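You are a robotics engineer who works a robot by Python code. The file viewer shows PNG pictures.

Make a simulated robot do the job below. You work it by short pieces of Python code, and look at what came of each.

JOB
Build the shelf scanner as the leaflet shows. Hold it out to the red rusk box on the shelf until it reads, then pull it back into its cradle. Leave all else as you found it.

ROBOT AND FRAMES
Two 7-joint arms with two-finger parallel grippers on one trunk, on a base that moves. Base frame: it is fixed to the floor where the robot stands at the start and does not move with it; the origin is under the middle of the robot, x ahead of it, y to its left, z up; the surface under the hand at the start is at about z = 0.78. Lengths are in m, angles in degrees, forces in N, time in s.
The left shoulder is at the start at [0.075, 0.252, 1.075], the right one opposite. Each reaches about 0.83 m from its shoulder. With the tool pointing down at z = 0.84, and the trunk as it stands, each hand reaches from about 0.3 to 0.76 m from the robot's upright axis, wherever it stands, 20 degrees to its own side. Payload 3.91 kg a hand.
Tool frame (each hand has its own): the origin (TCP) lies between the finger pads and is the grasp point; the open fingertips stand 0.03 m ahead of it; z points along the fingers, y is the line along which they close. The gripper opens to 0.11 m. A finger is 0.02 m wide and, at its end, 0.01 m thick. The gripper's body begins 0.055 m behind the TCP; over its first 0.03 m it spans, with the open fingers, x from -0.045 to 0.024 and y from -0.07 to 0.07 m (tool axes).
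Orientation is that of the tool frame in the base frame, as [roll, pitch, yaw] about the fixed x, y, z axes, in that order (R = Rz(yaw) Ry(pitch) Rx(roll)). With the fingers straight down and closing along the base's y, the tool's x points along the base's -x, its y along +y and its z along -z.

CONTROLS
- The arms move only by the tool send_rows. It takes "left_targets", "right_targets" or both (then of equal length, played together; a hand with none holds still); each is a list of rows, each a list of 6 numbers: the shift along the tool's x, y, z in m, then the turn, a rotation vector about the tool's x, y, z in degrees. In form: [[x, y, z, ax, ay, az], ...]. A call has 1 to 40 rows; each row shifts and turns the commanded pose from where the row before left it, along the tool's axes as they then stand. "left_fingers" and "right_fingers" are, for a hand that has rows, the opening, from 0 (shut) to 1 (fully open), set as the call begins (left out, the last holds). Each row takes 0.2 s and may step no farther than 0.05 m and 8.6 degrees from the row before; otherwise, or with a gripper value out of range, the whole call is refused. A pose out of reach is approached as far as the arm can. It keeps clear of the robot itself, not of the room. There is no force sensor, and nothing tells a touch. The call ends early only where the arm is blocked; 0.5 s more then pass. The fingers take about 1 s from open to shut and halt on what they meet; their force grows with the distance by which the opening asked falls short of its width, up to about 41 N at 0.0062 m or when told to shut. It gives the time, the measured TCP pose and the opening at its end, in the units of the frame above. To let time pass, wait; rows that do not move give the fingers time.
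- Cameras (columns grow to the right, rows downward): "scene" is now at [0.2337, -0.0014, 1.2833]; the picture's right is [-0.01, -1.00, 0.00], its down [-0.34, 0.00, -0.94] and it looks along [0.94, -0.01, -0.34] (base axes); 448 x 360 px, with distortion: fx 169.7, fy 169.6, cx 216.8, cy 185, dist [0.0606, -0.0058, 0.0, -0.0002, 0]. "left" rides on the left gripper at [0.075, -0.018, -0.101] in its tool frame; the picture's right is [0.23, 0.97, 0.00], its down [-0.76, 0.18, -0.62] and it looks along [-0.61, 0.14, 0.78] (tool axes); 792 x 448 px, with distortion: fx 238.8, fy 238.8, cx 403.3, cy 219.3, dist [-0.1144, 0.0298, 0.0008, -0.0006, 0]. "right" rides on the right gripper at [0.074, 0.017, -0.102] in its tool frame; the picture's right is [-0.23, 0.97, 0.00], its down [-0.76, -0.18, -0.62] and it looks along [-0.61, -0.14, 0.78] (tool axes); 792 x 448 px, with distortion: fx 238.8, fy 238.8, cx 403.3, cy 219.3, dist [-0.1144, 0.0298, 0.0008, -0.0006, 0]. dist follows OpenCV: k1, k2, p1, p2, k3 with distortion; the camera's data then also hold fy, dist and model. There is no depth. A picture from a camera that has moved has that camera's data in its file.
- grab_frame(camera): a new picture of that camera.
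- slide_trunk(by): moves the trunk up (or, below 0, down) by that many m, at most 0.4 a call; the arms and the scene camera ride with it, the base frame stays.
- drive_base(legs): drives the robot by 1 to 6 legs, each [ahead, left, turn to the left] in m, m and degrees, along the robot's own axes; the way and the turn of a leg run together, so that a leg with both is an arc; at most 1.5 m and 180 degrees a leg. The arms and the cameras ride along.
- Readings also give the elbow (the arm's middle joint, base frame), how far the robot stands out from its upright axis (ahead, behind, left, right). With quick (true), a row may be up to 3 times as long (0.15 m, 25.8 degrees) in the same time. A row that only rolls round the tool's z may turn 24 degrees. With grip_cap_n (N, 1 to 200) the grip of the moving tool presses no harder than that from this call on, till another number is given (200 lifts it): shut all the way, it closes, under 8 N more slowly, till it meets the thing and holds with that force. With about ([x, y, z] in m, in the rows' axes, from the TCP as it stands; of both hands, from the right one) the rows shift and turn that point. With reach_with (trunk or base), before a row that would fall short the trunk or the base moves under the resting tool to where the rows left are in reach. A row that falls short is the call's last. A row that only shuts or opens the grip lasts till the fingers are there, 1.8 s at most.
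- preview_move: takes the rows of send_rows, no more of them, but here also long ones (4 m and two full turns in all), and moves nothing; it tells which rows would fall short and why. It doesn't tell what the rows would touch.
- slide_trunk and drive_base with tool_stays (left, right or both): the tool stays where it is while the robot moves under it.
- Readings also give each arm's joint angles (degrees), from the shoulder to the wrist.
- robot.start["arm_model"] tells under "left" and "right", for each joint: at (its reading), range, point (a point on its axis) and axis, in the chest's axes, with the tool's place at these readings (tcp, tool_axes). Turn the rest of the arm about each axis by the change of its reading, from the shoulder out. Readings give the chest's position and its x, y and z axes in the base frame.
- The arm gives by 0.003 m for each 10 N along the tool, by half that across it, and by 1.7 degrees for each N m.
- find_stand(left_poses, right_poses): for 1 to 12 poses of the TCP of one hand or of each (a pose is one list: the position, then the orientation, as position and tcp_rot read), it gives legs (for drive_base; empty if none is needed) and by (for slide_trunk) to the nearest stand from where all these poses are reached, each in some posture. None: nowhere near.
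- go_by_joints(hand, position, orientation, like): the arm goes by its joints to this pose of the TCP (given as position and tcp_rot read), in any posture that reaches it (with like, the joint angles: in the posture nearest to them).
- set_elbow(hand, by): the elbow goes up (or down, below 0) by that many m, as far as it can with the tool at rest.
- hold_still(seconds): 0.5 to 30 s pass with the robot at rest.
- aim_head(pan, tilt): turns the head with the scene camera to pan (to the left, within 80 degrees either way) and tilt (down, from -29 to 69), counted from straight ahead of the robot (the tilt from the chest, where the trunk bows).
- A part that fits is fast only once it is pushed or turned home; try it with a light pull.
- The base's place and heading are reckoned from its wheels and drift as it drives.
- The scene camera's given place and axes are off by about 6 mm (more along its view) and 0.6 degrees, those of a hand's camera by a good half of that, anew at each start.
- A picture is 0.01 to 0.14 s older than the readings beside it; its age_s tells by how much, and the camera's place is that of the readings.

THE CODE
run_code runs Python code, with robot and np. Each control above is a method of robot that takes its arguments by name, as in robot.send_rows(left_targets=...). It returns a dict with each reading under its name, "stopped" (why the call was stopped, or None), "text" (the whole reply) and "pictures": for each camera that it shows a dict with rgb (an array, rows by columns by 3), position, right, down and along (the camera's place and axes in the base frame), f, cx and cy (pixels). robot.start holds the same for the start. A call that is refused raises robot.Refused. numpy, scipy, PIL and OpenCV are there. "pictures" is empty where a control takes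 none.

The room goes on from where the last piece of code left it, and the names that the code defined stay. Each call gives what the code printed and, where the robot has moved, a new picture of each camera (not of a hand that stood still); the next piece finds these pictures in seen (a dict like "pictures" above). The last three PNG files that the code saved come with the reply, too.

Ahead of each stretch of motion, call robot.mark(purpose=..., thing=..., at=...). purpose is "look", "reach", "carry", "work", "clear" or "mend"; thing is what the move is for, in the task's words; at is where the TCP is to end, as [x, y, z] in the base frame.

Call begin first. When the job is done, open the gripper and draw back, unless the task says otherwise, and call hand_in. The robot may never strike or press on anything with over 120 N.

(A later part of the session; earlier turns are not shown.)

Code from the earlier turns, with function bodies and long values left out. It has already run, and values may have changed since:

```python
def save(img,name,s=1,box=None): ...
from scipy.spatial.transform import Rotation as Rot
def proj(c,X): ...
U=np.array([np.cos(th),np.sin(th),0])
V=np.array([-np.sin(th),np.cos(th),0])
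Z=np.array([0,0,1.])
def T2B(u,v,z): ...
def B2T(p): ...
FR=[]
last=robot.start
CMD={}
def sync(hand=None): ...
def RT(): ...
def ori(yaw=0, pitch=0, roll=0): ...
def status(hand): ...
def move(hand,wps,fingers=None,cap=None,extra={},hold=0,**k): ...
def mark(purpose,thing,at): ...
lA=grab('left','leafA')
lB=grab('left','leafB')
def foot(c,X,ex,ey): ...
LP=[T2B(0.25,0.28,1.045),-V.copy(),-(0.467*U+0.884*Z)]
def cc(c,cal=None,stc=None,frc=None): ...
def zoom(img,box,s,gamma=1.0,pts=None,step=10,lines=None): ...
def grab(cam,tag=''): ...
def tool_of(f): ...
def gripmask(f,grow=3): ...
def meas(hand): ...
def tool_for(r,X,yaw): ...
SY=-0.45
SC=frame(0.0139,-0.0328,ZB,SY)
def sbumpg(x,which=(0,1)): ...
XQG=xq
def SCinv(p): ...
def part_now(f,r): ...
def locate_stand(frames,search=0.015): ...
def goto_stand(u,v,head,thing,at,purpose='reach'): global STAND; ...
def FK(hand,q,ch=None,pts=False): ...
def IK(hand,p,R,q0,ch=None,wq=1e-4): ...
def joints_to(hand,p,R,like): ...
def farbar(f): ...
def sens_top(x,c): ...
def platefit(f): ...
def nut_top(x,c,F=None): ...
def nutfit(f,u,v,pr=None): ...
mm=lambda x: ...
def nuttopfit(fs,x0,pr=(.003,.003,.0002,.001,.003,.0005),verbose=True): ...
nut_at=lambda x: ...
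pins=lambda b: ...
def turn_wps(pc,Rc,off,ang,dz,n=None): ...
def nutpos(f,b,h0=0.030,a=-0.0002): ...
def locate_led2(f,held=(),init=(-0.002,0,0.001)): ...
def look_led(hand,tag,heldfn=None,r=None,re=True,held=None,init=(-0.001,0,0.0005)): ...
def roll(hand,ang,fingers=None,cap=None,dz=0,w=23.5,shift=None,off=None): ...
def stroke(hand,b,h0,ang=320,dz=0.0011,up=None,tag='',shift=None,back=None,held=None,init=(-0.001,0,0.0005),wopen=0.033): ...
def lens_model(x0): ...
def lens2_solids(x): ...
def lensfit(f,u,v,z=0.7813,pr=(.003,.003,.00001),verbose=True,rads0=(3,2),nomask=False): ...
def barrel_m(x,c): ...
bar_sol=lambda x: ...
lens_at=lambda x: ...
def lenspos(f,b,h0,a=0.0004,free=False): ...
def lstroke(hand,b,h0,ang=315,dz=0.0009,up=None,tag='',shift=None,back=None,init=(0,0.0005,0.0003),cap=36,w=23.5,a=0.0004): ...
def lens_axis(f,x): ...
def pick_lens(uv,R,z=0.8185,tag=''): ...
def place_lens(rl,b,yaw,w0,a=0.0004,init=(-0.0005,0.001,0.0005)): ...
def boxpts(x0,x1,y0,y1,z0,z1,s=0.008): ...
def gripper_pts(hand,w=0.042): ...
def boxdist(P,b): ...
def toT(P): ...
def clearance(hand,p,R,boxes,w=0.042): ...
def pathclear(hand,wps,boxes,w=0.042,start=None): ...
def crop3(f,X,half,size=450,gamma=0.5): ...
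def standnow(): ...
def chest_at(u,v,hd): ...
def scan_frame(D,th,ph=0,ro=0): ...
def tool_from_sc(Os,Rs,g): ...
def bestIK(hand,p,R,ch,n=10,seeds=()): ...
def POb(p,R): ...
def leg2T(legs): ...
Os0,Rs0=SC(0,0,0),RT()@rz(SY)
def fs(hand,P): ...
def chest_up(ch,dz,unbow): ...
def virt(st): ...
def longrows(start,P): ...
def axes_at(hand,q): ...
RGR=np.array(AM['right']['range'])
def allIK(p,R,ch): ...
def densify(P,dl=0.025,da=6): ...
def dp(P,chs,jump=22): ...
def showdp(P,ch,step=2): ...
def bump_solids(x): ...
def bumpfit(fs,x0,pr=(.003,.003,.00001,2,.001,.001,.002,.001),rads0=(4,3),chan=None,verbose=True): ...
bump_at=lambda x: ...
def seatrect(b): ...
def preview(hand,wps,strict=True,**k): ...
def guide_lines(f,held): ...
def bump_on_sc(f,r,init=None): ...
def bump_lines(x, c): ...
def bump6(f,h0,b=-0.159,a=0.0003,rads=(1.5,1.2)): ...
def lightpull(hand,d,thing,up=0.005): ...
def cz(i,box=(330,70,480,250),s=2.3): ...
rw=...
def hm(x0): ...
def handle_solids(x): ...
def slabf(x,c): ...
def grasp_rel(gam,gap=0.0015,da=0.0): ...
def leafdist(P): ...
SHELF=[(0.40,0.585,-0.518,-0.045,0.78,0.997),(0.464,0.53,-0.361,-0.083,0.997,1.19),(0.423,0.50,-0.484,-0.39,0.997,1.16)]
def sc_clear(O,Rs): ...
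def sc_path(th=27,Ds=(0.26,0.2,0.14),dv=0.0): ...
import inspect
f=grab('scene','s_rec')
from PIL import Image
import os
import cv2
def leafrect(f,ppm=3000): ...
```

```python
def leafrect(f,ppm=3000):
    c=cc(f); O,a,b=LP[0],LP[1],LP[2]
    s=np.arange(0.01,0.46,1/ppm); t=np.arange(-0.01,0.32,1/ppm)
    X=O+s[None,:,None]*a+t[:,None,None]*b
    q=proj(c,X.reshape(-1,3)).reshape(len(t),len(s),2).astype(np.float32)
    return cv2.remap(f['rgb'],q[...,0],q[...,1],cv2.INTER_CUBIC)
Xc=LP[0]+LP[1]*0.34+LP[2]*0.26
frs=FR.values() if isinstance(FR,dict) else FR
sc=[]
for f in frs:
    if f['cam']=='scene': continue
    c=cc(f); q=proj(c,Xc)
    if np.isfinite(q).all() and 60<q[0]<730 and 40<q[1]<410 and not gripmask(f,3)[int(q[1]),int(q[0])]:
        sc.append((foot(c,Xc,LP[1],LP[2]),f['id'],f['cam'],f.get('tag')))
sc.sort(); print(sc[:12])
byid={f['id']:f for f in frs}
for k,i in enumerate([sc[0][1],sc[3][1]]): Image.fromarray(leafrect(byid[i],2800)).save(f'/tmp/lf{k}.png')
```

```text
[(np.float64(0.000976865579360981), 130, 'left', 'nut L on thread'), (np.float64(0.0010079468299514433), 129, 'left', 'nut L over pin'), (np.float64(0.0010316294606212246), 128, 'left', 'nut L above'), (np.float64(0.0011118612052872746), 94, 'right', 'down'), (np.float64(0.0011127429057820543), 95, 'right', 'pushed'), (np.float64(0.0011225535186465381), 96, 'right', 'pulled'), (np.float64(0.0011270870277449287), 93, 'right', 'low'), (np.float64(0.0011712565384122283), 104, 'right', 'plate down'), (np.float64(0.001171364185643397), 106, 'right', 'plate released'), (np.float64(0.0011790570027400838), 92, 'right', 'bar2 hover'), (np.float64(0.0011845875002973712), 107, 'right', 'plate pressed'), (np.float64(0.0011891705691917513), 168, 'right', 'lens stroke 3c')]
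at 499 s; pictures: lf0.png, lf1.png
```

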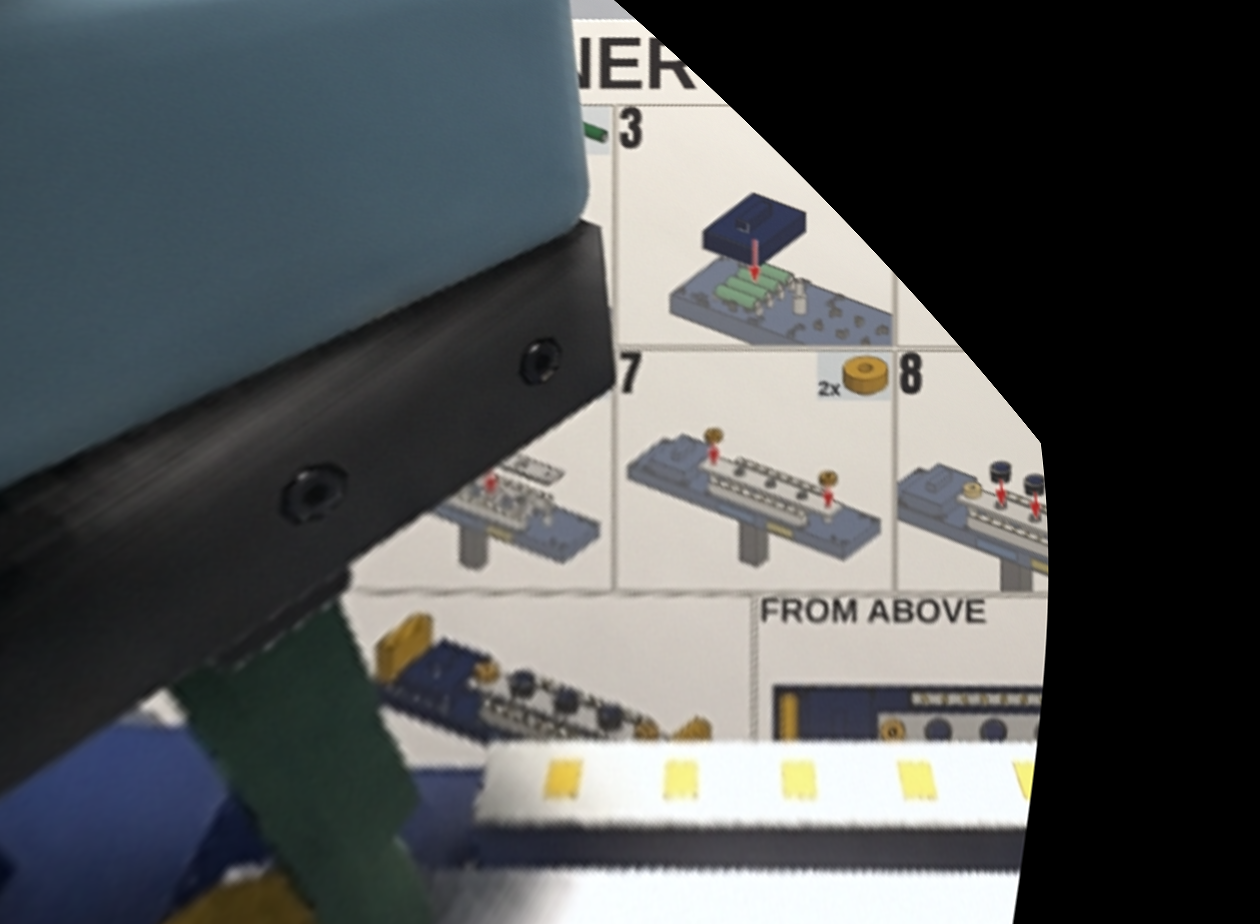

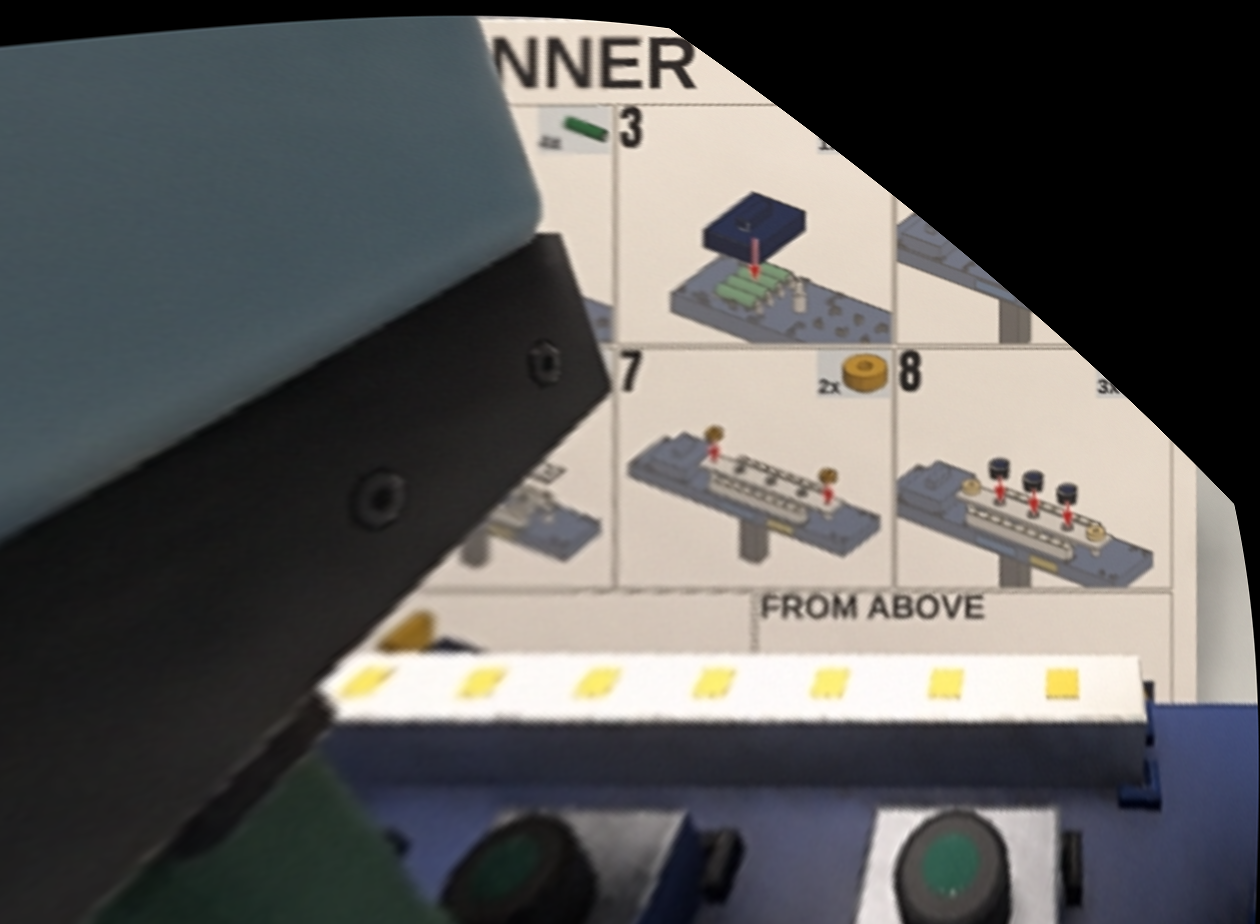

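```python
print([(f['id'],f['cam'][0],f.get('tag')) for f in frs])
```

```text
[(0, 's', 'start'), (1, 'r', 'start'), (2, 'l', 'start'), (3, 's', 'stand1'), (4, 'l', 'stand1'), (5, 'r', 'stand1'), (6, 'l', 'leafA'), (7, 'l', 'leafB'), (8, 's', 'tilt42'), (9, 'l', 'seats'), (10, 'l', 'seats side'), (11, 'l', 'cells hover'), (12, 'l', 'cell1 at'), (13, 'l', 'cell1 gripped'), (14, 'l', 'cell1 hover'), (15, 'l', 'cell1 down'), (16, 'l', 'cell1 push'), (17, 'l', 'cell1 pull'), (18, 'l', 'cell hover'), (19, 'l', 'seat hover'), (20, 'l', 'pushed'), (21, 'l', 'pulled'), (22, 'l', 'pushed'), (23, 'l', 'pulled'), (24, 'l', 'cell hover'), (25, 'l', 'seat hover'), (26, 'l', 'pushed'), (27, 'l', 'pulled'), (28, 'l', 'cell hover'), (29, 'l', 'seat hover'), (30, 'l', 'pushed'), (31, 'l', 'pulled'), (32, 'l', 'pushed'), (33, 'l', 'pulled'), (34, 'l', 'cell 4 loose'), (35, 'l', 'pushed'), (36, 'l', 'pulled'), (37, 's', 'after cells'), (38, 'l', 'cover hover'), (39, 'l', 'cover gripped'), (40, 'l', 'cover over seat'), (41, 'l', 'cover low'), (42, 'l', 'cover down'), (43, 'l', 'pushed'), (44, 'l', 'pulled'), (45, 'l', 'cover released'), (46, 's', 'after cover'), (47, 'l', 'sensor1 hover'), (48, 'l', 'sensor1 gripped'), (49, 'l', 'sensor1 hover'), (50, 'l', 'low'), (51, 'l', 'down'), (52, 'l', 'pushed'), (53, 'l', 'pulled'), (54, 'l', 'pushed'), (55, 'l', 'regripped'), (56, 'l', 'pulled'), (57, 'l', 'released'), (58, 's', 'standL'), (59, 'l', 'standL'), (60, 'l', 'behind leaflet'), (61, 's', 'standL pan'), (62, 'l', 'sensor3 hover'), (63, 'l', 'sensor3 gripped'), (64, 'l', 'sensor3 hover'), (65, 'l', 'low'), (66, 'l', 'down'), (67, 'l', 'pushed'), (68, 'l', 'released'), (69, 'l', 'bar1 hover'), (70, 'l', 'bar1 gripped'), (71, 's', 'standM'), (72, 'r', 'standM'), (73, 'l', 'standM'), (74, 'r',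 'sensor2 hover'), (75, 'r', 'sensor2 gripped'), (76, 'r', 'over plate'), (77, 'r', 'sensor2 hover'), (78, 'r', 'low'), (79, 'r', 'down'), (80, 'r', 'pushed'), (81, 'r', 'released'), (82, 'r', 'bar2 hover'), (83, 'l', 'bar1 hover'), (84, 'l', 'low'), (85, 'l', 'down'), (86, 's', 'bar1 down'), (87, 'l', 'pushed'), (88, 'l', 'pulled'), (89, 'l', 'nut1 hover'), (90, 'r', 'bar2 hover'), (91, 'r', 'bar2 gripped'), (92, 'r', 'bar2 hover'), (93, 'r', 'low'), (94, 'r', 'down'), (95, 'r', 'pushed'), (96, 'r', 'pulled'), (97, 'r', 'plate hover'), (98, 'r', 'plate low'), (99, 'r', 'plate gripped'), (100, 'r', 'plate lifted'), (101, 'r', 'plate above'), (102, 'r', 'plate over pins'), (103, 'r', 'plate on pins'), (104, 'r', 'plate down'), (105, 's', 'plate down'), (106, 'r', 'plate released'), (107, 'r', 'plate pressed'), (108, 'r', 'nut R hover'), (109, 'r', 'nut R low'), (110, 'r', 'nut R gripped'), (111, 'r', 'nut R above'), (112, 'r', 'nut R over pin'), (113, 'r', 'nut R on pin'), (114, 'r', 'nut R down'), (115, 'r', 'nut R turned'), (116, 'r', 'nut R open'), (117, 'r', 'nut R regrip'), (118, 'r', 'nut R turned 2'), (119, 'r', 'nut R stroke2 end'), (120, 'r', 'nut stroke 3'), (121, 'r', 'nut stroke 4'), (122, 'r', 'nut stroke 5'), (123, 'r', 'nut stroke 6'), (124, 'r', 'nut R snug'), (125, 'r', 'lens3 hover'), (126, 'l', 'nut L low'), (127, 'l', 'nut L gripped'), (128, 'l', 'nut L above'), (129, 'l', 'nut L over pin'), (130, 'l', 'nut L on thread'), (131, 'l', 'nut L stroke 1'), (132, 'l', 'nut stroke L2'), (133, 'l', 'nut stroke L3'), (134, 'l', 'nut stroke L4'), (135, 'l', 'nut L tight'), (136, 'l', 'nut L snug'), (137, 'l', 'bumper1 hover'), (138, 'r', 'lens3 low'), (139, 'r', 'lens3 gripped'), (140, 'r', 'lens1 above'), (141, 'r', 'lens1 over barrel'), (142, 'r', 'lens1 on barrel'),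 (143, 'r', 'lens1 turn 45'), (144, 'r', 'lens1 stroke 1'), (145, 'r', 'lens stroke 2'), (146, 'r', 'lens stroke 3'), (147, 'r', 'lens stroke 4'), (148, 'r', 'lens1 snug'), (149, 'r', 'lens2 hover'), (150, 'r', 'lens2 low'), (151, 'r', 'lens2 gripped'), (152, 'r', 'lens above'), (153, 'r', 'lens over barrel'), (154, 'r', 'lens on barrel'), (155, 'r', 'lens2 stroke 1'), (156, 'r', 'lens stroke 2b'), (157, 'r', 'lens stroke 3b'), (158, 'r', 'lens stroke 4b'), (159, 'r', 'lens3rd hover'), (160, 'r', 'lens3rd low'), (161, 'r', 'lens3rd gripped'), (162, 'r', 'lens above'), (163, 'r', 'lens over barrel'), (164, 'r', 'lens on barrel'), (165, 'r', 'lens3 regrip'), (166, 'r', 'lens3 stroke 1'), (167, 'r', 'lens stroke 2c'), (168, 'r', 'lens stroke 3c'), (169, 'r', 'lens stroke 4c'), (170, 'l', 'bumper1 low'), (171, 'l', 'bumper1 gripped'), (172, 'l', 'bumper1 above'), (173, 's', 'stand R'), (174, 'l', 'stand R'), (175, 'r', 'stand R'), (176, 'l', 'bumper1 above'), (177, 'l', 'bumper1 low'), (178, 'l', 'bumper1 down'), (179, 'l', 'bumper1 pushed'), (180, 'l', 'bumper1 pulled'), (181, 'l', 'bumper1 regripped'), (182, 'l', 'bumper1 down again'), (183, 'l', 'bumper1 pushed 2'), (184, 'l', 'bumper1 pulled 2'), (185, 'l', 'bumper1 pulled 3'), (186, 'r', 'bumper side'), (187, 's', 'bumper up'), (188, 'l', 'bumper1 regripped 2'), (189, 'l', 'bumper1 down 3'), (190, 'r', 'bumper side down'), (191, 'l', 'bumper1 pushed 3'), (192, 'r', 'bumper side pushed'), (193, 'l', 'bumper1 firm pull'), (194, 'r', 'side'), (195, 'l', 'bumper1 firm pull'), (196, 'r', 'side'), (197, 's', 'stand L2'), (198, 'l', 'stand L2'), (199, 'r', 'stand L2'), (200, 'l', 'bumper2 hover'), (201, 'l', 'bumper2 low'), (202, 'l', 'bumper2 gripped'), (203, 's', 's_rec')]
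at 499 s; pictures: none, as the robot has not moved
```

```python
for i in (42,43,44,45,35,36,52,53,56):
    f=byid[i]; print(i,f['tag'],np.round(B2T(tool_of(f)[0]),4),np.round(B2T(f['tool'][0]),4),{k:f[k] for k in f if k not in('rgb','position','right','down','along','tool','dist','f','fy','cx','cy','model') and np.size(f[k])==1})
im=np.vstack([np.hstack([byid[i]['rgb'][100:448,150:650] for i in (43,44)]),np.hstack([byid[i]['rgb'][100:448,150:650] for i in (42,45)])])
save(im,'/tmp/cov.png',1.5)
```

```text
42 cover down [0.0156 0.1355 0.9838] [0.014  0.1351 0.9852] {'age_s': 0.022, 'cam': 'left', 'stand': 1, 'tag': 'cover down', 'id': 42, 'grip': 0.0127}
43 pushed [0.0156 0.1355 0.9838] [0.014  0.1351 0.9851] {'age_s': 0.018, 'cam': 'left', 'stand': 1, 'tag': 'pushed', 'id': 43, 'grip': 0.0127}
44 pulled [0.0156 0.1355 0.9929] [0.0163 0.1353 0.9967] {'age_s': 0.04, 'cam': 'left', 'stand': 1, 'tag': 'pulled', 'id': 44, 'grip': 0.014}
45 cover released [0.0158 0.1354 0.9876] [0.0154 0.135  0.9881] {'age_s': 0.031, 'cam': 'left', 'stand': 1, 'tag': 'cover released', 'id': 45, 'grip': 0.0398}
35 pushed [-0.0147  0.1352  0.9737] [-0.0172  0.1347  0.9736] {'age_s': 0.043, 'cam': 'left', 'stand': 1, 'tag': 'pushed', 'id': 35, 'grip': 0.0486}
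36 pulled [-0.0145  0.135   0.9833] [-0.018   0.135   0.9842] {'age_s': 0.031, 'cam': 'left', 'stand': 1, 'tag': 'pulled', 'id': 36, 'grip': 0.0457}
52 pushed [0.0146 0.0268 0.9697] [0.0151 0.0268 0.9699] {'age_s': 0.016, 'cam': 'left', 'stand': 1, 'tag': 'pushed', 'id': 52, 'grip': 0.029}
53 pulled [0.0146 0.0268 0.9754] [0.0148 0.0265 0.9768] {'age_s': 0.023, 'cam': 'left', 'stand': 1, 'tag': 'pulled', 'id': 53, 'grip': 0.0298}
56 pulled [0.0154 0.0276 0.9765] [0.015  0.0274 0.9764] {'age_s': 0.022, 'cam': 'left', 'stand': 1, 'tag': 'pulled', 'id': 56, 'grip': 0.0297}
at 499 s; pictures: cov.png
```

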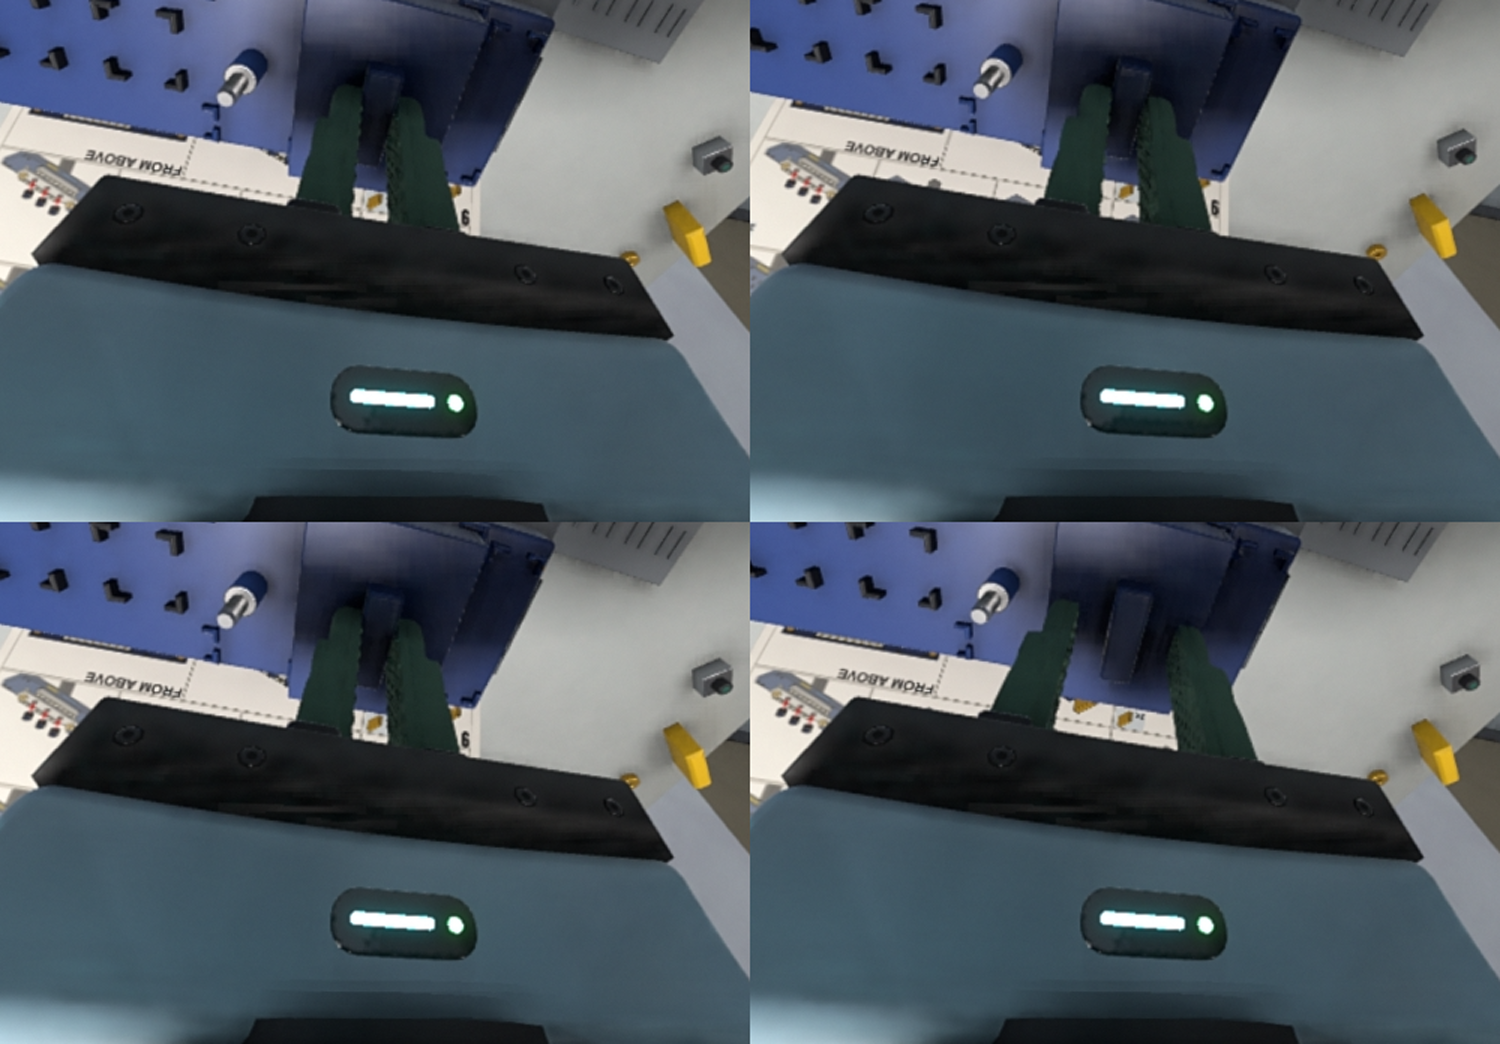

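```python
g=grasp_rel(16); pg,Rg=tool_from_sc(Os0,Rs0,g)
def fullpath(ready,Ds=(0.26,0.2,0.14)):
    P=[ready,(pg-U*0.075,Rg),(pg,Rg)]+[tool_from_sc(O,Rs,g) for O,Rs in sc_path(27,Ds)[1:]]
    return densify(P)
for st in [(-0.38,0.10,0),(-0.37,0.10,-4),(-0.36,0.10,-6),(-0.36,0.08,-4),(-0.36,0.12,-8)]:
    ch=chest_at(*st); o=[]
    for rd in [(-0.11,-0.03,0.90),(-0.11,-0.10,0.90),(-0.11,-0.16,0.90),(-0.12,-0.12,0.92)]:
        o.append([round(float(dp(fullpath((T2B(*rd),Rg),Ds),ch)[0])) for Ds in ((0.26,0.2),(0.26,0.15))])
    print(st,o)
print(last['chest position'],last['chest axes'])
```

```text
(-0.38, 0.1, 0) [[-3, -3], [3, 3], [9, 9], [2, 2]]
(-0.37, 0.1, -4) [[-4, -4], [3, 3], [9, 8], [1, 1]]
(-0.36, 0.1, -6) [[-6, -6], [1, 1], [7, 7], [0, 0]]
(-0.36, 0.08, -4) [[-8, -8], [-4, -4], [3, 3], [-6, -6]]
(-0.36, 0.12, -8) [[-3, -99], [7, -99], [11, -99], [5, -99]]
[0.3582, 0.4171, 1.1962] [[0.4058, -0.8396, -0.3612], [0.9004, 0.4352, 0.0], [0.1572, -0.3252, 0.9325]]
at 499 s; pictures: none, as the robot has not moved
```

```python
ST=(-0.37,0.10,-3); ch=chest_at(*ST)
for rd in [(-0.13,-0.18,0.90),(-0.13,-0.22,0.90),(-0.13,-0.26,0.90),(-0.13,-0.22,0.88),(-0.12,-0.22,0.90),(-0.14,-0.26,0.92)]:
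    print(rd,[round(float(dp(fullpath((T2B(*rd),Rg),Ds),ch)[0])) for Ds in ((0.26,0.2),(0.26,0.15))])
o=showdp(fullpath((T2B(-0.13,-0.24,0.90),Rg),(0.26,0.16)),ch)
print(SHELF)
```

```text
(-0.13, -0.18, 0.9) [6, 6]
(-0.13, -0.22, 0.9) [8, 8]
(-0.13, -0.26, 0.9) [9, 9]
(-0.13, -0.22, 0.88) [9, 9]
(-0.12, -0.22, 0.9) [9, 9]
(-0.14, -0.26, 0.92) [8, 8]
best 8.7 44
   0 [-0.13 -0.24  0.9 ] [  14.   72.  -77.  125. -103.  -92.  -52.] m 19 elbow [-0.36 -0.46  1.06]
   2 [-0.116 -0.192  0.897] [  24.   64.  -86.  125. -101.  -91.  -61.] m 19 elbow [-0.34 -0.44  1.02]
   4 [-0.102 -0.144  0.895] [ 30.  56. -91. 125. -98. -91. -68.] m 19 elbow [-0.31 -0.42  0.98]
   6 [-0.089 -0.096  0.892] [ 34.  48. -94. 123. -96. -92. -75.] m 10 elbow [-0.29 -0.38  0.95]
   8 [-0.075 -0.049  0.889] [ 36.  39. -95. 119. -94. -92. -80.] m 11 elbow [-0.27 -0.34  0.92]
   10 [-0.061 -0.001  0.887] [ 38.  30. -95. 114. -91. -92. -84.] m 15 elbow [-0.25 -0.3   0.9 ]
   12 [-0.023 -0.001  0.887] [ 42.  29. -93. 112. -87. -90. -82.] m 25 elbow [-0.23 -0.3   0.9 ]
   14 [ 0.014 -0.001  0.887] [ 46.  29. -91. 109. -82. -88. -80.] m 20 elbow [-0.21 -0.3   0.91]
   16 [ 0.014 -0.001  0.927] [ 49.  30. -92. 117. -79. -89. -86.] m 26 elbow [-0.2  -0.3   0.92]
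   18 [0.045 0.008 0.961] [ 62.  29. -95. 123. -60. -94. -91.] m 21 elbow [-0.14 -0.3   0.95]
   20 [0.07  0.012 0.992] [ 71.  28. -93. 129. -41. -97. -95.] m 15 elbow [-0.11 -0.3   0.99]
   22 [0.087 0.012 1.02 ] [  81.   27.  -89.  132.  -17. -102.  -96.] m 12 elbow [-0.07 -0.29  1.03]
   24 [0.099 0.009 1.047] [  91.   27.  -84.  133.    6. -103.  -94.] m 11 elbow [-0.05 -0.3   1.08]
   26 [0.108 0.002 1.073] [ 105.   29.  -86.  130.   30. -100.  -89.] m 14 elbow [-0.03 -0.31  1.16]
   28 [ 0.116 -0.005  1.099] [112.  30. -83. 125.  49. -96. -92.] m 19 elbow [-0.04 -0.31  1.2 ]
   30 [ 0.123 -0.016  1.12 ] [123.  31. -88. 118.  67. -89. -96.] m 26 elbow [-0.05 -0.32  1.25]
   32 [ 0.129 -0.033  1.135] [ 137.   32. -100.  111.   87.  -79. -103.] m 33 elbow [-0.07 -0.32  1.32]
   34 [ 0.134 -0.05   1.151] [ 140.   31. -102.  102.  100.  -82. -114.] m 30 elbow [-0.07 -0.32  1.33]
   36 [ 0.141 -0.072  1.164] [ 141.   30. -104.   91.  111.  -88. -124.] m 27 elbow [-0.07 -0.31  1.34]
   38 [ 0.15  -0.099  1.174] [ 147.   25. -118.   79.  128.  -91. -138.] m 23 elbow [-0.08 -0.29  1.36]
   40 [ 0.176 -0.112  1.168] [ 145.   19. -124.   66.  133.  -96. -148.] m 19 elbow [-0.06 -0.26  1.36]
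   42 [ 0.221 -0.112  1.145] [ 139.   12. -127.   49.  135.  -97. -156.] m 16 elbow [-0.03 -0.22  1.33]
   43 [ 0.243 -0.112  1.134] [ 132.    8. -121.   36.  128. -102. -160.] m 12 elbow [-0.02 -0.19  1.29]
[(0.4, 0.585, -0.518, -0.045, 0.78, 0.997), (0.464, 0.53, -0.361, -0.083, 0.997, 1.19), (0.423, 0.5, -0.484, -0.39, 0.997, 1.16)]
at 499 s; pictures: none, as the robot has not moved
```

```python
RDY=(T2B(-0.13,-0.24,0.90),Rg); pr,Rr=virt(ST)(*RDY); print(B2T(pr))
q0=np.array(last['right_joint angles']); q1,e=IK('right',pr,Rr,[14,72,-77,125,-103,-92,-52]); print(np.round(q1),e)
p0=meas('right')[0]
for t in np.linspace(0,1,11):
    p,R,Ps=FK('right',q0+(q1-q0)*t,pts=True); d=(pr-p0)/np.linalg.norm(pr-p0); s=np.clip((p-p0)@d,0,np.linalg.norm(pr-p0))
    print(round(t,1),np.round(B2T(p),3),'dev',round(np.linalg.norm(p-p0-s*d),3),'wrist',np.round(B2T(Ps[5]),2),'elbow',np.round(B2T(Ps[3]),2))
print(RGR)
```

```text
[-0.3239 -0.0763  0.9   ]
[  14.   72.  -77.  125. -103.  -92.  -52.] 2.2551194979806497e-08
0.0 [-0.333 -0.226  1.148] dev 0.001 wrist [-0.33 -0.23  1.34] elbow [-0.6  -0.17  1.2 ]
0.1 [-0.336 -0.274  1.092] dev 0.071 wrist [-0.31 -0.24  1.28] elbow [-0.6  -0.17  1.19]
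0.2 [-0.346 -0.314  1.046] dev 0.129 wrist [-0.29 -0.24  1.21] elbow [-0.59 -0.17  1.18]
0.3 [-0.356 -0.342  1.01 ] dev 0.173 wrist [-0.28 -0.23  1.14] elbow [-0.59 -0.18  1.16]
0.4 [-0.36  -0.357  0.982] dev 0.2 wrist [-0.29 -0.21  1.08] elbow [-0.59 -0.17  1.14]
0.5 [-0.356 -0.356  0.959] dev 0.21 wrist [-0.3  -0.18  1.02] elbow [-0.59 -0.17  1.12]
0.6 [-0.345 -0.336  0.94 ] dev 0.203 wrist [-0.32 -0.15  0.96] elbow [-0.59 -0.16  1.11]
0.7 [-0.331 -0.297  0.921] dev 0.178 wrist [-0.35 -0.11  0.92] elbow [-0.6  -0.15  1.09]
0.8 [-0.32  -0.238  0.906] dev 0.136 wrist [-0.38 -0.06  0.88] elbow [-0.61 -0.14  1.07]
0.9 [-0.316 -0.163  0.898] dev 0.076 wrist [-0.42 -0.01  0.86] elbow [-0.63 -0.12  1.06]
1.0 [-0.324 -0.076  0.9  ] dev 0.0 wrist [-0.46  0.04  0.85] elbow [-0.64 -0.1   1.06]
[[ -66.  170.]
 [ -23.  147.]
 [-147.  147.]
 [   2.  144.]
 [-164.  164.]
 [-115.  115.]
 [-172.  172.]]
at 499 s; pictures: none, as the robot has not moved
```

```python
def dev(rd,yaw,pit=-106):
    RD_=(T2B(*rd),ori(180+yaw,pit)); pr,Rr=virt(ST)(*RD_); o=dp(fullpath(RD_,(0.26,0.16)),ch)
    q1=o[2][0][0]; mx=0
    for t in np.linspace(0,1,21):
        p,R=FK('right',q0+(q1-q0)*t); d=(pr-p0)/np.linalg.norm(pr-p0); s=np.clip((p-p0)@d,0,np.linalg.norm(pr-p0)); mx=max(mx,np.linalg.norm(p-p0-s*d))
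    print(rd,yaw,pit,'margin',round(o[0]),np.round(q1),'dev',round(mx,3),np.round(B2T(pr),3))
dev((-0.13,-0.24,0.90),0); dev((-0.13,-0.28,0.90),-12); dev((-0.13,-0.30,0.90),-20); dev((-0.13,-0.30,0.90),-10); dev((-0.13,-0.28,0.88),-12,-95)
```

```text
(-0.13, -0.24, 0.9) 0 -106 margin 9 [  14.   72.  -77.  124. -103.  -91.  -51.] dev 0.211 [-0.324 -0.076  0.9  ]
(-0.13, -0.28, 0.9) -12 -106 margin 9 [  2.  70. -63. 124. -97. -96. -53.] dev 0.198 [-0.349 -0.107  0.9  ]
(-0.13, -0.3, 0.9) -20 -106 margin 9 [-13.  65. -43. 124. -96. -93. -55.] dev 0.189 [-0.362 -0.123  0.9  ]
(-0.13, -0.3, 0.9) -10 -106 margin 10 [ -5.  73. -55. 123. -98. -94. -48.] dev 0.199 [-0.362 -0.123  0.9  ]
(-0.13, -0.28, 0.88) -12 -95 margin 7 [ 11.  74. -74. 128. -87. -94. -54.] dev 0.189 [-0.349 -0.107  0.88 ]
at 499 s; pictures: none, as the robot has not moved
```

```python
RDY=(T2B(-0.13,-0.29,0.90),ori(180-16,-104)); pr,Rr=virt(ST)(*RDY)
o=dp(fullpath(RDY,(0.26,0.16)),ch); lk=o[2][0][0]; print(o[0],np.round(lk))
mark('reach','handle of the shelf scanner',pr)
try:
    joints_to('right',pr,Rr,lk)
except robot.Refused as e: print('REFUSED',e)
status('left'); print(last['chest position'],last['stands out'],last['trunk travel left (down, up)'])
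```

```text
8.547600770105904 [ -9.  68. -50. 126. -95. -93. -55.]
REFUSED it found no way there; nothing moved
left T [0.2148 0.3752 1.0873] err mm [0. 0. 0.] deg [0. 0. 0.] grip 0.019 q [85.3, 77.0, -43.1, 128.1, 99.0, -110.2, 60.9] elbow [0.2  0.66 1.16] t 498.6
[0.3582, 0.4171, 1.1962] [0.403, 0.28, 0.646, 0.648] [-0.449, 0.065]
at 499 s; pictures: scene
```

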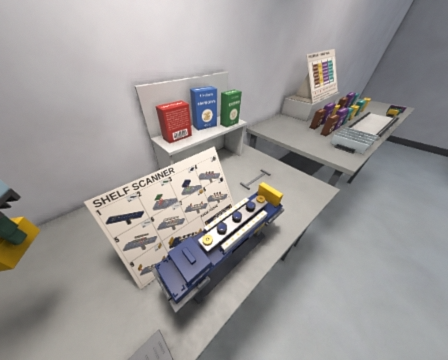

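```python
def jpath(hand,qs,n=20):
    W=[]
    for a,b in zip(qs[:-1],qs[1:]):
        for t in np.linspace(0,1,n+1)[1:]: W.append(FK(hand,np.array(a)+(np.array(b)-np.array(a))*t))
    return W
q1,e=IK('right',pr,Rr,lk); print(np.round(q1),e)
W=jpath('right',[q0,q1],12); W[-1]=(pr,Rr)
for p,R in W: print(np.round(B2T(p),3),'z',np.round(RT().T@R[:,2],2),'x',np.round(RT().T@R[:,0],2))
r=preview('right',W,strict=False)
```

```text
[ -9.  68. -50. 126. -95. -93. -55.] 9.427346000033699e-10
[-0.333 -0.264  1.101] z [-0.13 -0.16 -0.98] x [-0.9   0.44  0.05]
[-0.338 -0.297  1.06 ] z [-0.24 -0.32 -0.92] x [-0.92  0.38  0.11]
[-0.345 -0.322  1.024] z [-0.33 -0.48 -0.82] x [-0.93  0.3   0.2 ]
[-0.351 -0.34   0.994] z [-0.37 -0.63 -0.68] x [-0.93  0.21  0.31]
[-0.355 -0.348  0.969] z [-0.37 -0.76 -0.54] x [-0.89  0.12  0.44]
[-0.356 -0.346  0.948] z [-0.32 -0.87 -0.38] x [-0.81  0.04  0.58]
[-0.355 -0.333  0.93 ] z [-0.22 -0.95 -0.24] x [-0.71 -0.01  0.71]
[-0.352 -0.309  0.915] z [-0.09 -0.99 -0.1 ] x [-0.58 -0.03  0.81]
[-0.349 -0.275  0.904] z [ 0.07 -1.    0.01] x [-0.45 -0.02  0.89]
[-0.348 -0.23   0.897] z [ 0.24 -0.97  0.1 ] x [-0.32  0.02  0.95]
[-0.35  -0.176  0.895] z [ 0.4  -0.9   0.18] x [-0.21  0.1   0.97]
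[-0.356 -0.115  0.9  ] z [ 0.55 -0.8   0.24] x [-0.14  0.2   0.97]
23 rows: every row is in reach
at 499 s; pictures: scene
```

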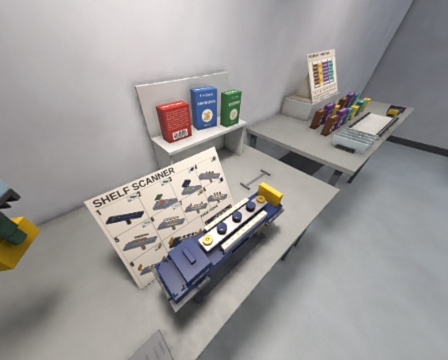

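```python
mark('reach','handle of the shelf scanner',pr)
r=move('right',W,fingers=0.075/0.11); status('left'); print(last['chest position'],last['stands out'])
```

```text
right T [-0.3559 -0.1155  0.9016] err mm [-0.3 -0.5  1.6] deg [ 0.   -0.18  0.02] grip 0.0754 q [37.3, 72.3, -102.9, 125.3, -88.0, -109.4, -54.6] elbow [-0.61 -0.13  1.07] t 503.6
left T [0.2148 0.3744 1.0901] err mm [-0.  -0.8  2.8] deg [ 0.03 -0.14  0.1 ] grip 0.0184 q [82.4, 76.4, -40.6, 128.1, 98.4, -110.7, 60.9] elbow [0.2  0.66 1.16] t 503.6
[0.3575, 0.4189, 1.1979] [0.401, 0.28, 0.646, 0.63]
at 504 s; pictures: scene, right
```

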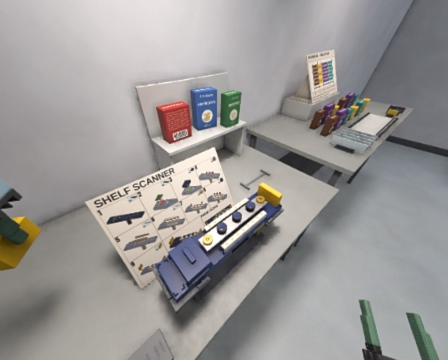

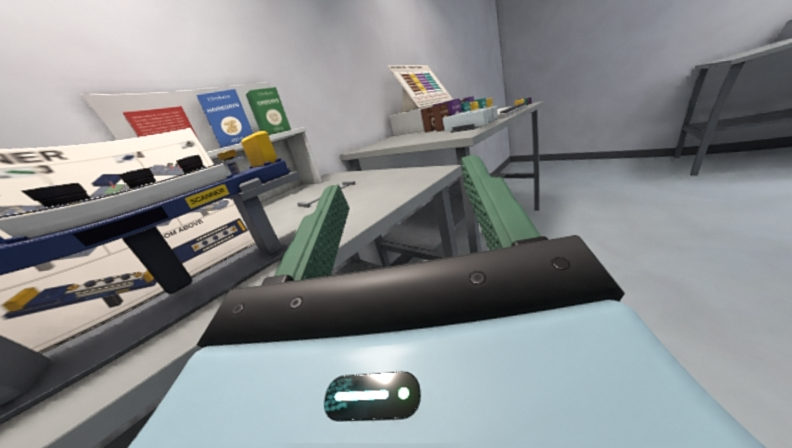

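```python
sync(); pe,Re=tool_for(rw,SC(0,0.2227,0),SY+90); print(B2T(pe))
for st in [(-0.37,0.10,-3),(-0.38,0.10,-3),(-0.38,0.08,-3),(-0.38,0.10,0),(-0.39,0.10,-3)]:
    vv=virt(st); print(st)
    r=preview('left',[vv(pe+Z*0.06+V*0.02,Re),vv(pe+Z*0.01,Re),vv(pe-Z*0.017,Re)],strict=False)
    q,e=IK('left',*vv(pe,Re),last['left_joint angles']); q2,e2=IK('left',*vv(pe+Z*0.06,Re),last['left_joint angles']); print(np.round(q),round(e,4),np.round(q2),round(e2,4))
```

```text
[0.0172 0.1898 0.9846]
(-0.37, 0.1, -3)
9 rows: every row is in reach
[  84.   30.  -64.  122.   76. -112.   87.] 0.0 [  92.   29.  -62.  122.   86. -114.   90.] 0.0
(-0.38, 0.1, -3)
9 rows: every row is in reach
[  84.   30.  -64.  120.   76. -112.   85.] 0.0 [  93.   29.  -61.  120.   85. -114.   89.] 0.0
(-0.38, 0.08, -3)
9 rows: every row is in reach
[  84.   33.  -63.  122.   76. -111.   83.] 0.0 [  92.   32.  -60.  122.   86. -114.   87.] 0.0
(-0.38, 0.1, 0)
10 rows: every row is in reach
[  86.   26.  -65.  118.   75. -111.   83.] 0.0 [  93.   25.  -63.  117.   84. -114.   86.] 0.0
(-0.39, 0.1, -3)
9 rows: every row is in reach
[  85.   30.  -64.  118.   75. -111.   83.] 0.0 [  93.   29.  -61.  118.   84. -114.   87.] 0.0
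at 504 s; pictures: scene
```

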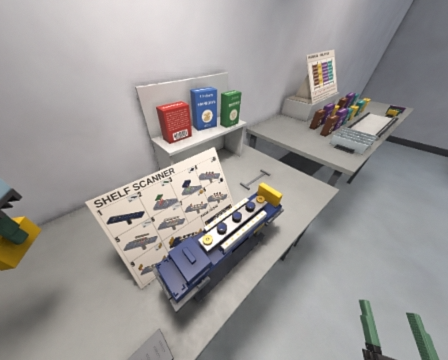

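```python
def scanwps(Ds,th=27): return [(pg-U*0.075,Rg),(pg,Rg)]+[tool_from_sc(O,Rs,g) for O,Rs in sc_path(th,Ds)[1:]]
def prevlong(hand,P):
    p,R=CMD[hand]; rows=[]
    for q,Q in P:
        rows.append([float(a) for a in np.r_[R.T@(q-p),np.degrees(Rot.from_matrix(R.T@Q).as_rotvec())]]); p,R=q,Q
    return robot.preview_move(**{hand+'_targets':rows})['text']
for st in [(-0.37,0.10,-3),(-0.38,0.10,-3),(-0.38,0.10,0),(-0.36,0.10,-3),(-0.36,0.08,-3)]:
    vv=virt(st); print(st,prevlong('right',[vv(*x) for x in scanwps((0.26,0.22,0.19,0.16,0.14,0.12,0.10))]))
```

```text
(-0.37, 0.1, -3) right hand would fall short: row 13, 14 (row 13: joint 7 at its end (1 is at the shoulder); short by 0.02 m and 0.0 degrees; no clear posture reaches the last pose from here; it does with the base 0.1 m ahead and 0.0 to the left; it does with the tool turned by [-26.0, -14.0, 0.0] degrees about the base axes; with reach_with the robot looks for a place from which the rows are in reach)
(-0.38, 0.1, -3) right hand would fall short: row 12, 13, 14 (row 12: the arm is stretched; short by 0.012 m and 0.0 degrees; no clear posture reaches the last pose from here; it does with the base 0.1 m ahead and 0.0 to the left; it does with the tool turned by [-26.0, -14.0, 0.0] degrees about the base axes; with reach_with the robot looks for a place from which the rows are in reach)
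(-0.38, 0.1, 0) right hand would fall short: row 13, 14 (row 13: the arm is stretched; short by 0.016 m and 0.0 degrees; no clear posture reaches the last pose from here; it does with the base 0.1 m ahead and 0.0 to the left; it does with the tool turned by [-27.0, -13.0, 0.0] degrees about the base axes; with reach_with the robot looks for a place from which the rows are in reach)
(-0.36, 0.1, -3) right hand would fall short: row 13, 14 (row 13: the arm is stretched; short by 0.008 m and 0.0 degrees; no clear posture reaches the last pose from here; it does with the base 0.1 m ahead and 0.0 to the left; it does with the tool turned by [-9.0, -28.0, -4.0] degrees about the base axes; with reach_with the robot looks for a place from which the rows are in reach)
(-0.36, 0.08, -3) right hand would fall short: row 13, 14 (row 13: the arm is stretched; short by 0.01 m and 0.0 degrees; no clear posture reaches the last pose from here; it does with the base 0.1 m ahead and 0.0 to the left; it does with the tool turned by [-9.0, -28.0, -4.0] degrees about the base axes; with reach_with the robot looks for a place from which the rows are in reach)
at 504 s; pictures: scene
```

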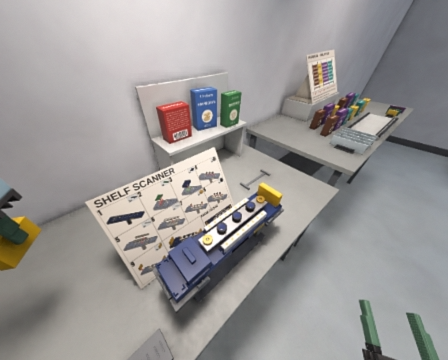

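```python
ST=(-0.363,0.10,-3)
r=goto_stand(*ST,'second bumper',pe+Z*0.008,purpose='carry')
fS=grab('scene','stand S'); fL=grab('left','stand S'); fR=grab('right','stand S')
locate_stand([fS,fL,fR],search=0.025); print(standnow()); status('left'); status('right')
```

```text
leg [ 0.029 -0.252 39.405]
{} [0.1925, 0.2531, -25.1] [0.401, 0.28, 0.646, 0.63] 506.5
stand 6 [-1.2  3. ] -0.21 [('scene', 111, 0.12, array([ 0.2, -0.2, -0.3])), ('left', 63, 0.09, array([-0.4,  0. ,  0.6])), ('right', 14, 0.17, array([ 0.1,  0.2, -0.4]))]
(array([-0.3637,  0.1017]), np.float64(-3.2066434014573524))
left T [0.0073 0.4496 1.089 ] err mm [0. 0. 0.] deg [0. 0. 0.] grip 0.0184 q [82.4, 76.4, -40.6, 128.1, 98.4, -110.7, 60.9] elbow [-0.19  0.66  1.16] t 506.5
right T [-0.1249 -0.2902  0.9024] err mm [0. 0. 0.] deg [0. 0. 0.] grip 0.0754 q [37.4, 72.3, -103.0, 125.4, -88.0, -109.4, -54.6] elbow [-0.31 -0.46  1.07] t 506.5
at 507 s; pictures: scene, right, left
```

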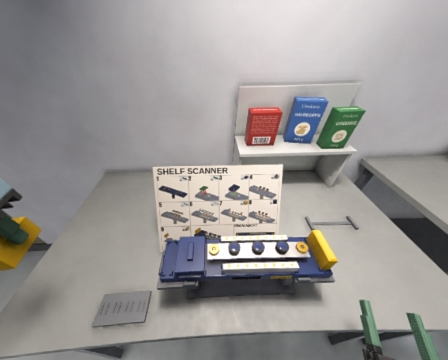

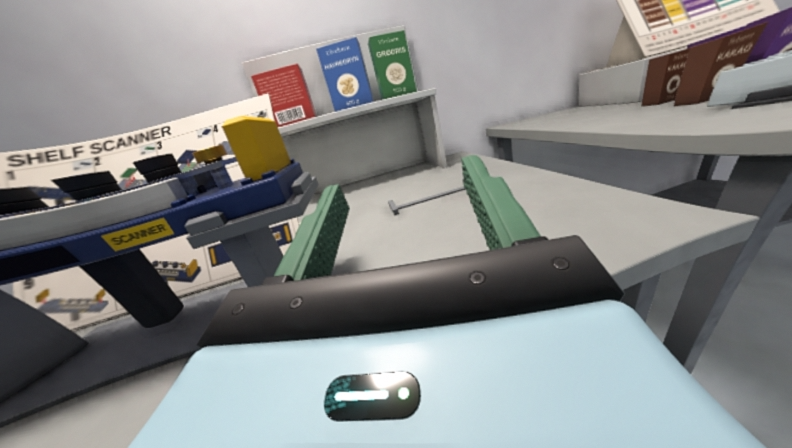

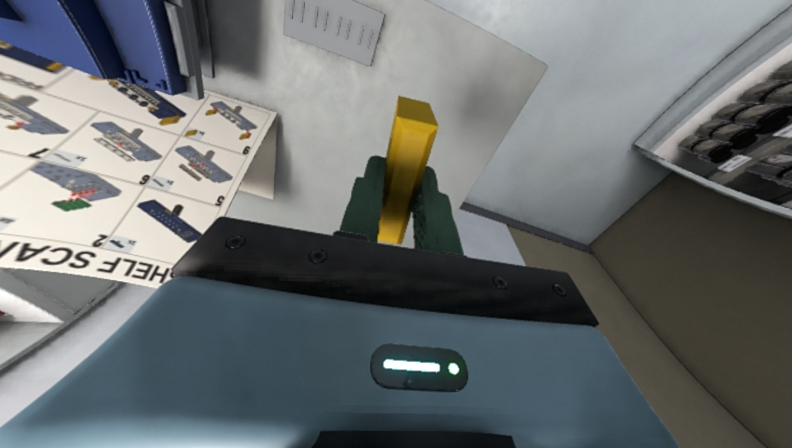

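```python
W=[(pe+Z*0.055+V*0.05,Re),(pe+Z*0.04,Re),(pe+Z*0.012,Re)]
preview('left',W); mark('carry','second bumper',pe)
move('left',W)
f=look_led('left','bumper2 above',bump_at,rw)
x=part_now(f,rw); print(x)
save(f,'/tmp/a.png',2)
```

```text
8 rows: every row is in reach
left T [0.0195 0.1894 0.9967] err mm [ 2.3 -0.3  0.1] deg [0.02 0.   0.15] grip 0.0184 q [100.2, 34.2, -79.8, 123.4, 85.0, -98.4, 90.9] elbow [-0.01  0.49  1.15] t 508.5
  pic 207 bumper2 above [0.019  0.1907 0.9964] vs cmd [ 1.9  1.  -0.2] [ 0.04 -0.04  0.17]
  locate_led 207 n 64 corr mm [0.2 1.1 0.1] deg [0.03 0.03 0.22]
  tool SC [  2.6 224.7  67. ] vs cmd [1.1 2.1 0.4] [ 0.06 -0.    0.39]
  part SC [  1.  224.9  12.4] yaw 90.39 tilt [-0.   -0.06]
[ 0.0167  0.192   0.9424 89.9425]
at 509 s; pictures: scene, left, a.png
```

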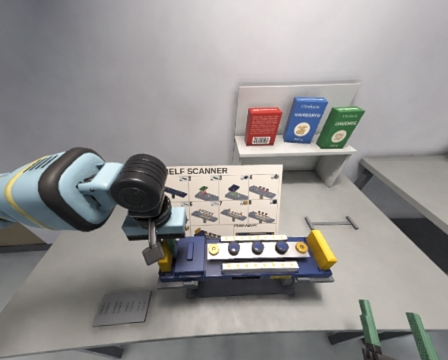

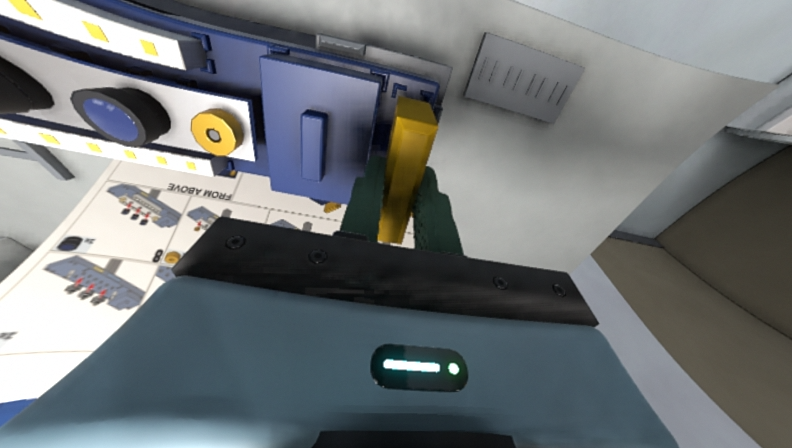

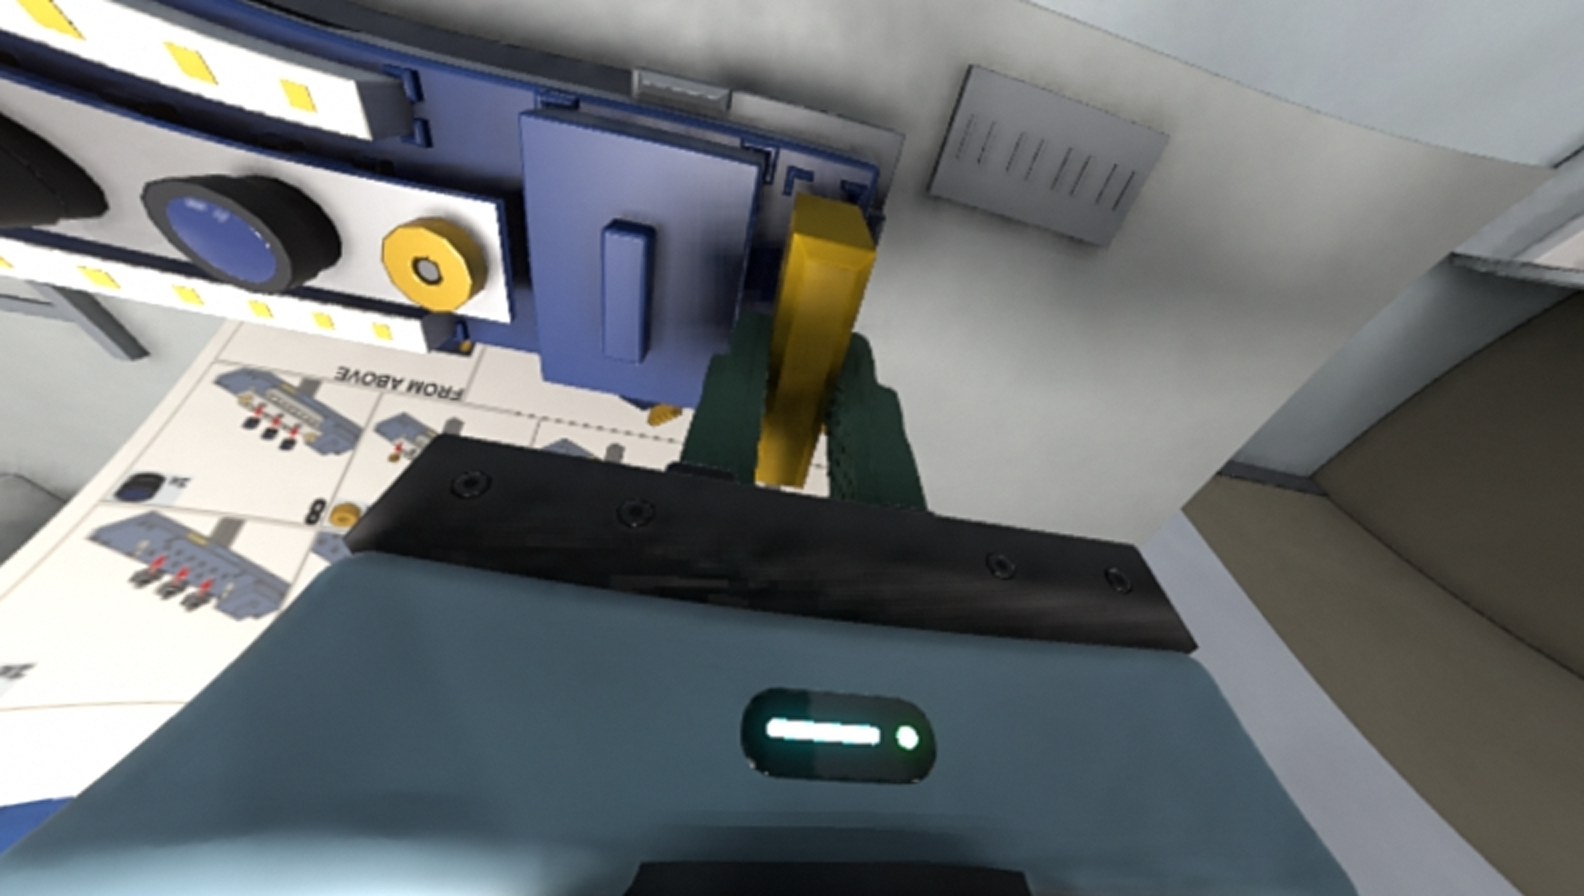

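```python
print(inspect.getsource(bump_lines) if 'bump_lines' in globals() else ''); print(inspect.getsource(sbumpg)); print(XQG)
c=cc(f)
def rect(a0,a1,b0,b1,h): 
    P=np.array([SC(a0,b0,h),SC(a1,b0,h),SC(a1,b1,h),SC(a0,b1,h),SC(a0,b0,h)]); return proj(c,np.concatenate([np.linspace(P[i],P[i+1],8) for i in range(4)]))
xs=SCinv(T2B(*x[:3]))
L=[rect(-0.04,0.04,0.2127,0.2327,0.001),rect(xs[0]-0.04,xs[0]+0.04,xs[1]-0.01,xs[1]+0.01,xs[2]),rect(xs[0]-0.04,xs[0]+0.04,xs[1]-0.01,xs[1]+0.01,xs[2]+0.05)]
a=zoom(f,(365,60,465,160),8,0.7,lines=L); b=zoom(f,(365,60,465,160),8,0.7)
Image.fromarray(np.hstack([a,b])).save('/tmp/a.png')
```

```text
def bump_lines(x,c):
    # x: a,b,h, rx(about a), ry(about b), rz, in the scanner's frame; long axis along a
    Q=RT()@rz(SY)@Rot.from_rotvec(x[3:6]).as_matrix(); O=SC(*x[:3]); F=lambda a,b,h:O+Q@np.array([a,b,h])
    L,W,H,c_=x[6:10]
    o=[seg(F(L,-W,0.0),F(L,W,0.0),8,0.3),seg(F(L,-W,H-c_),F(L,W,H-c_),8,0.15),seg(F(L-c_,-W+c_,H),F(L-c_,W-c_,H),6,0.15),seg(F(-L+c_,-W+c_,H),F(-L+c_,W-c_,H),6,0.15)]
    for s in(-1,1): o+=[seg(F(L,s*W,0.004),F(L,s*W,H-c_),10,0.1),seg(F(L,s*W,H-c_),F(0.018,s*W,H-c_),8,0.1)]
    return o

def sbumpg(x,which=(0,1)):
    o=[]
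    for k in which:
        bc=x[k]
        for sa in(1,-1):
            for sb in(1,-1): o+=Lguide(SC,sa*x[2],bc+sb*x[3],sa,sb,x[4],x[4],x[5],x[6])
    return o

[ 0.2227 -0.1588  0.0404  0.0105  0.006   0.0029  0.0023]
at 509 s; pictures: a.png
```

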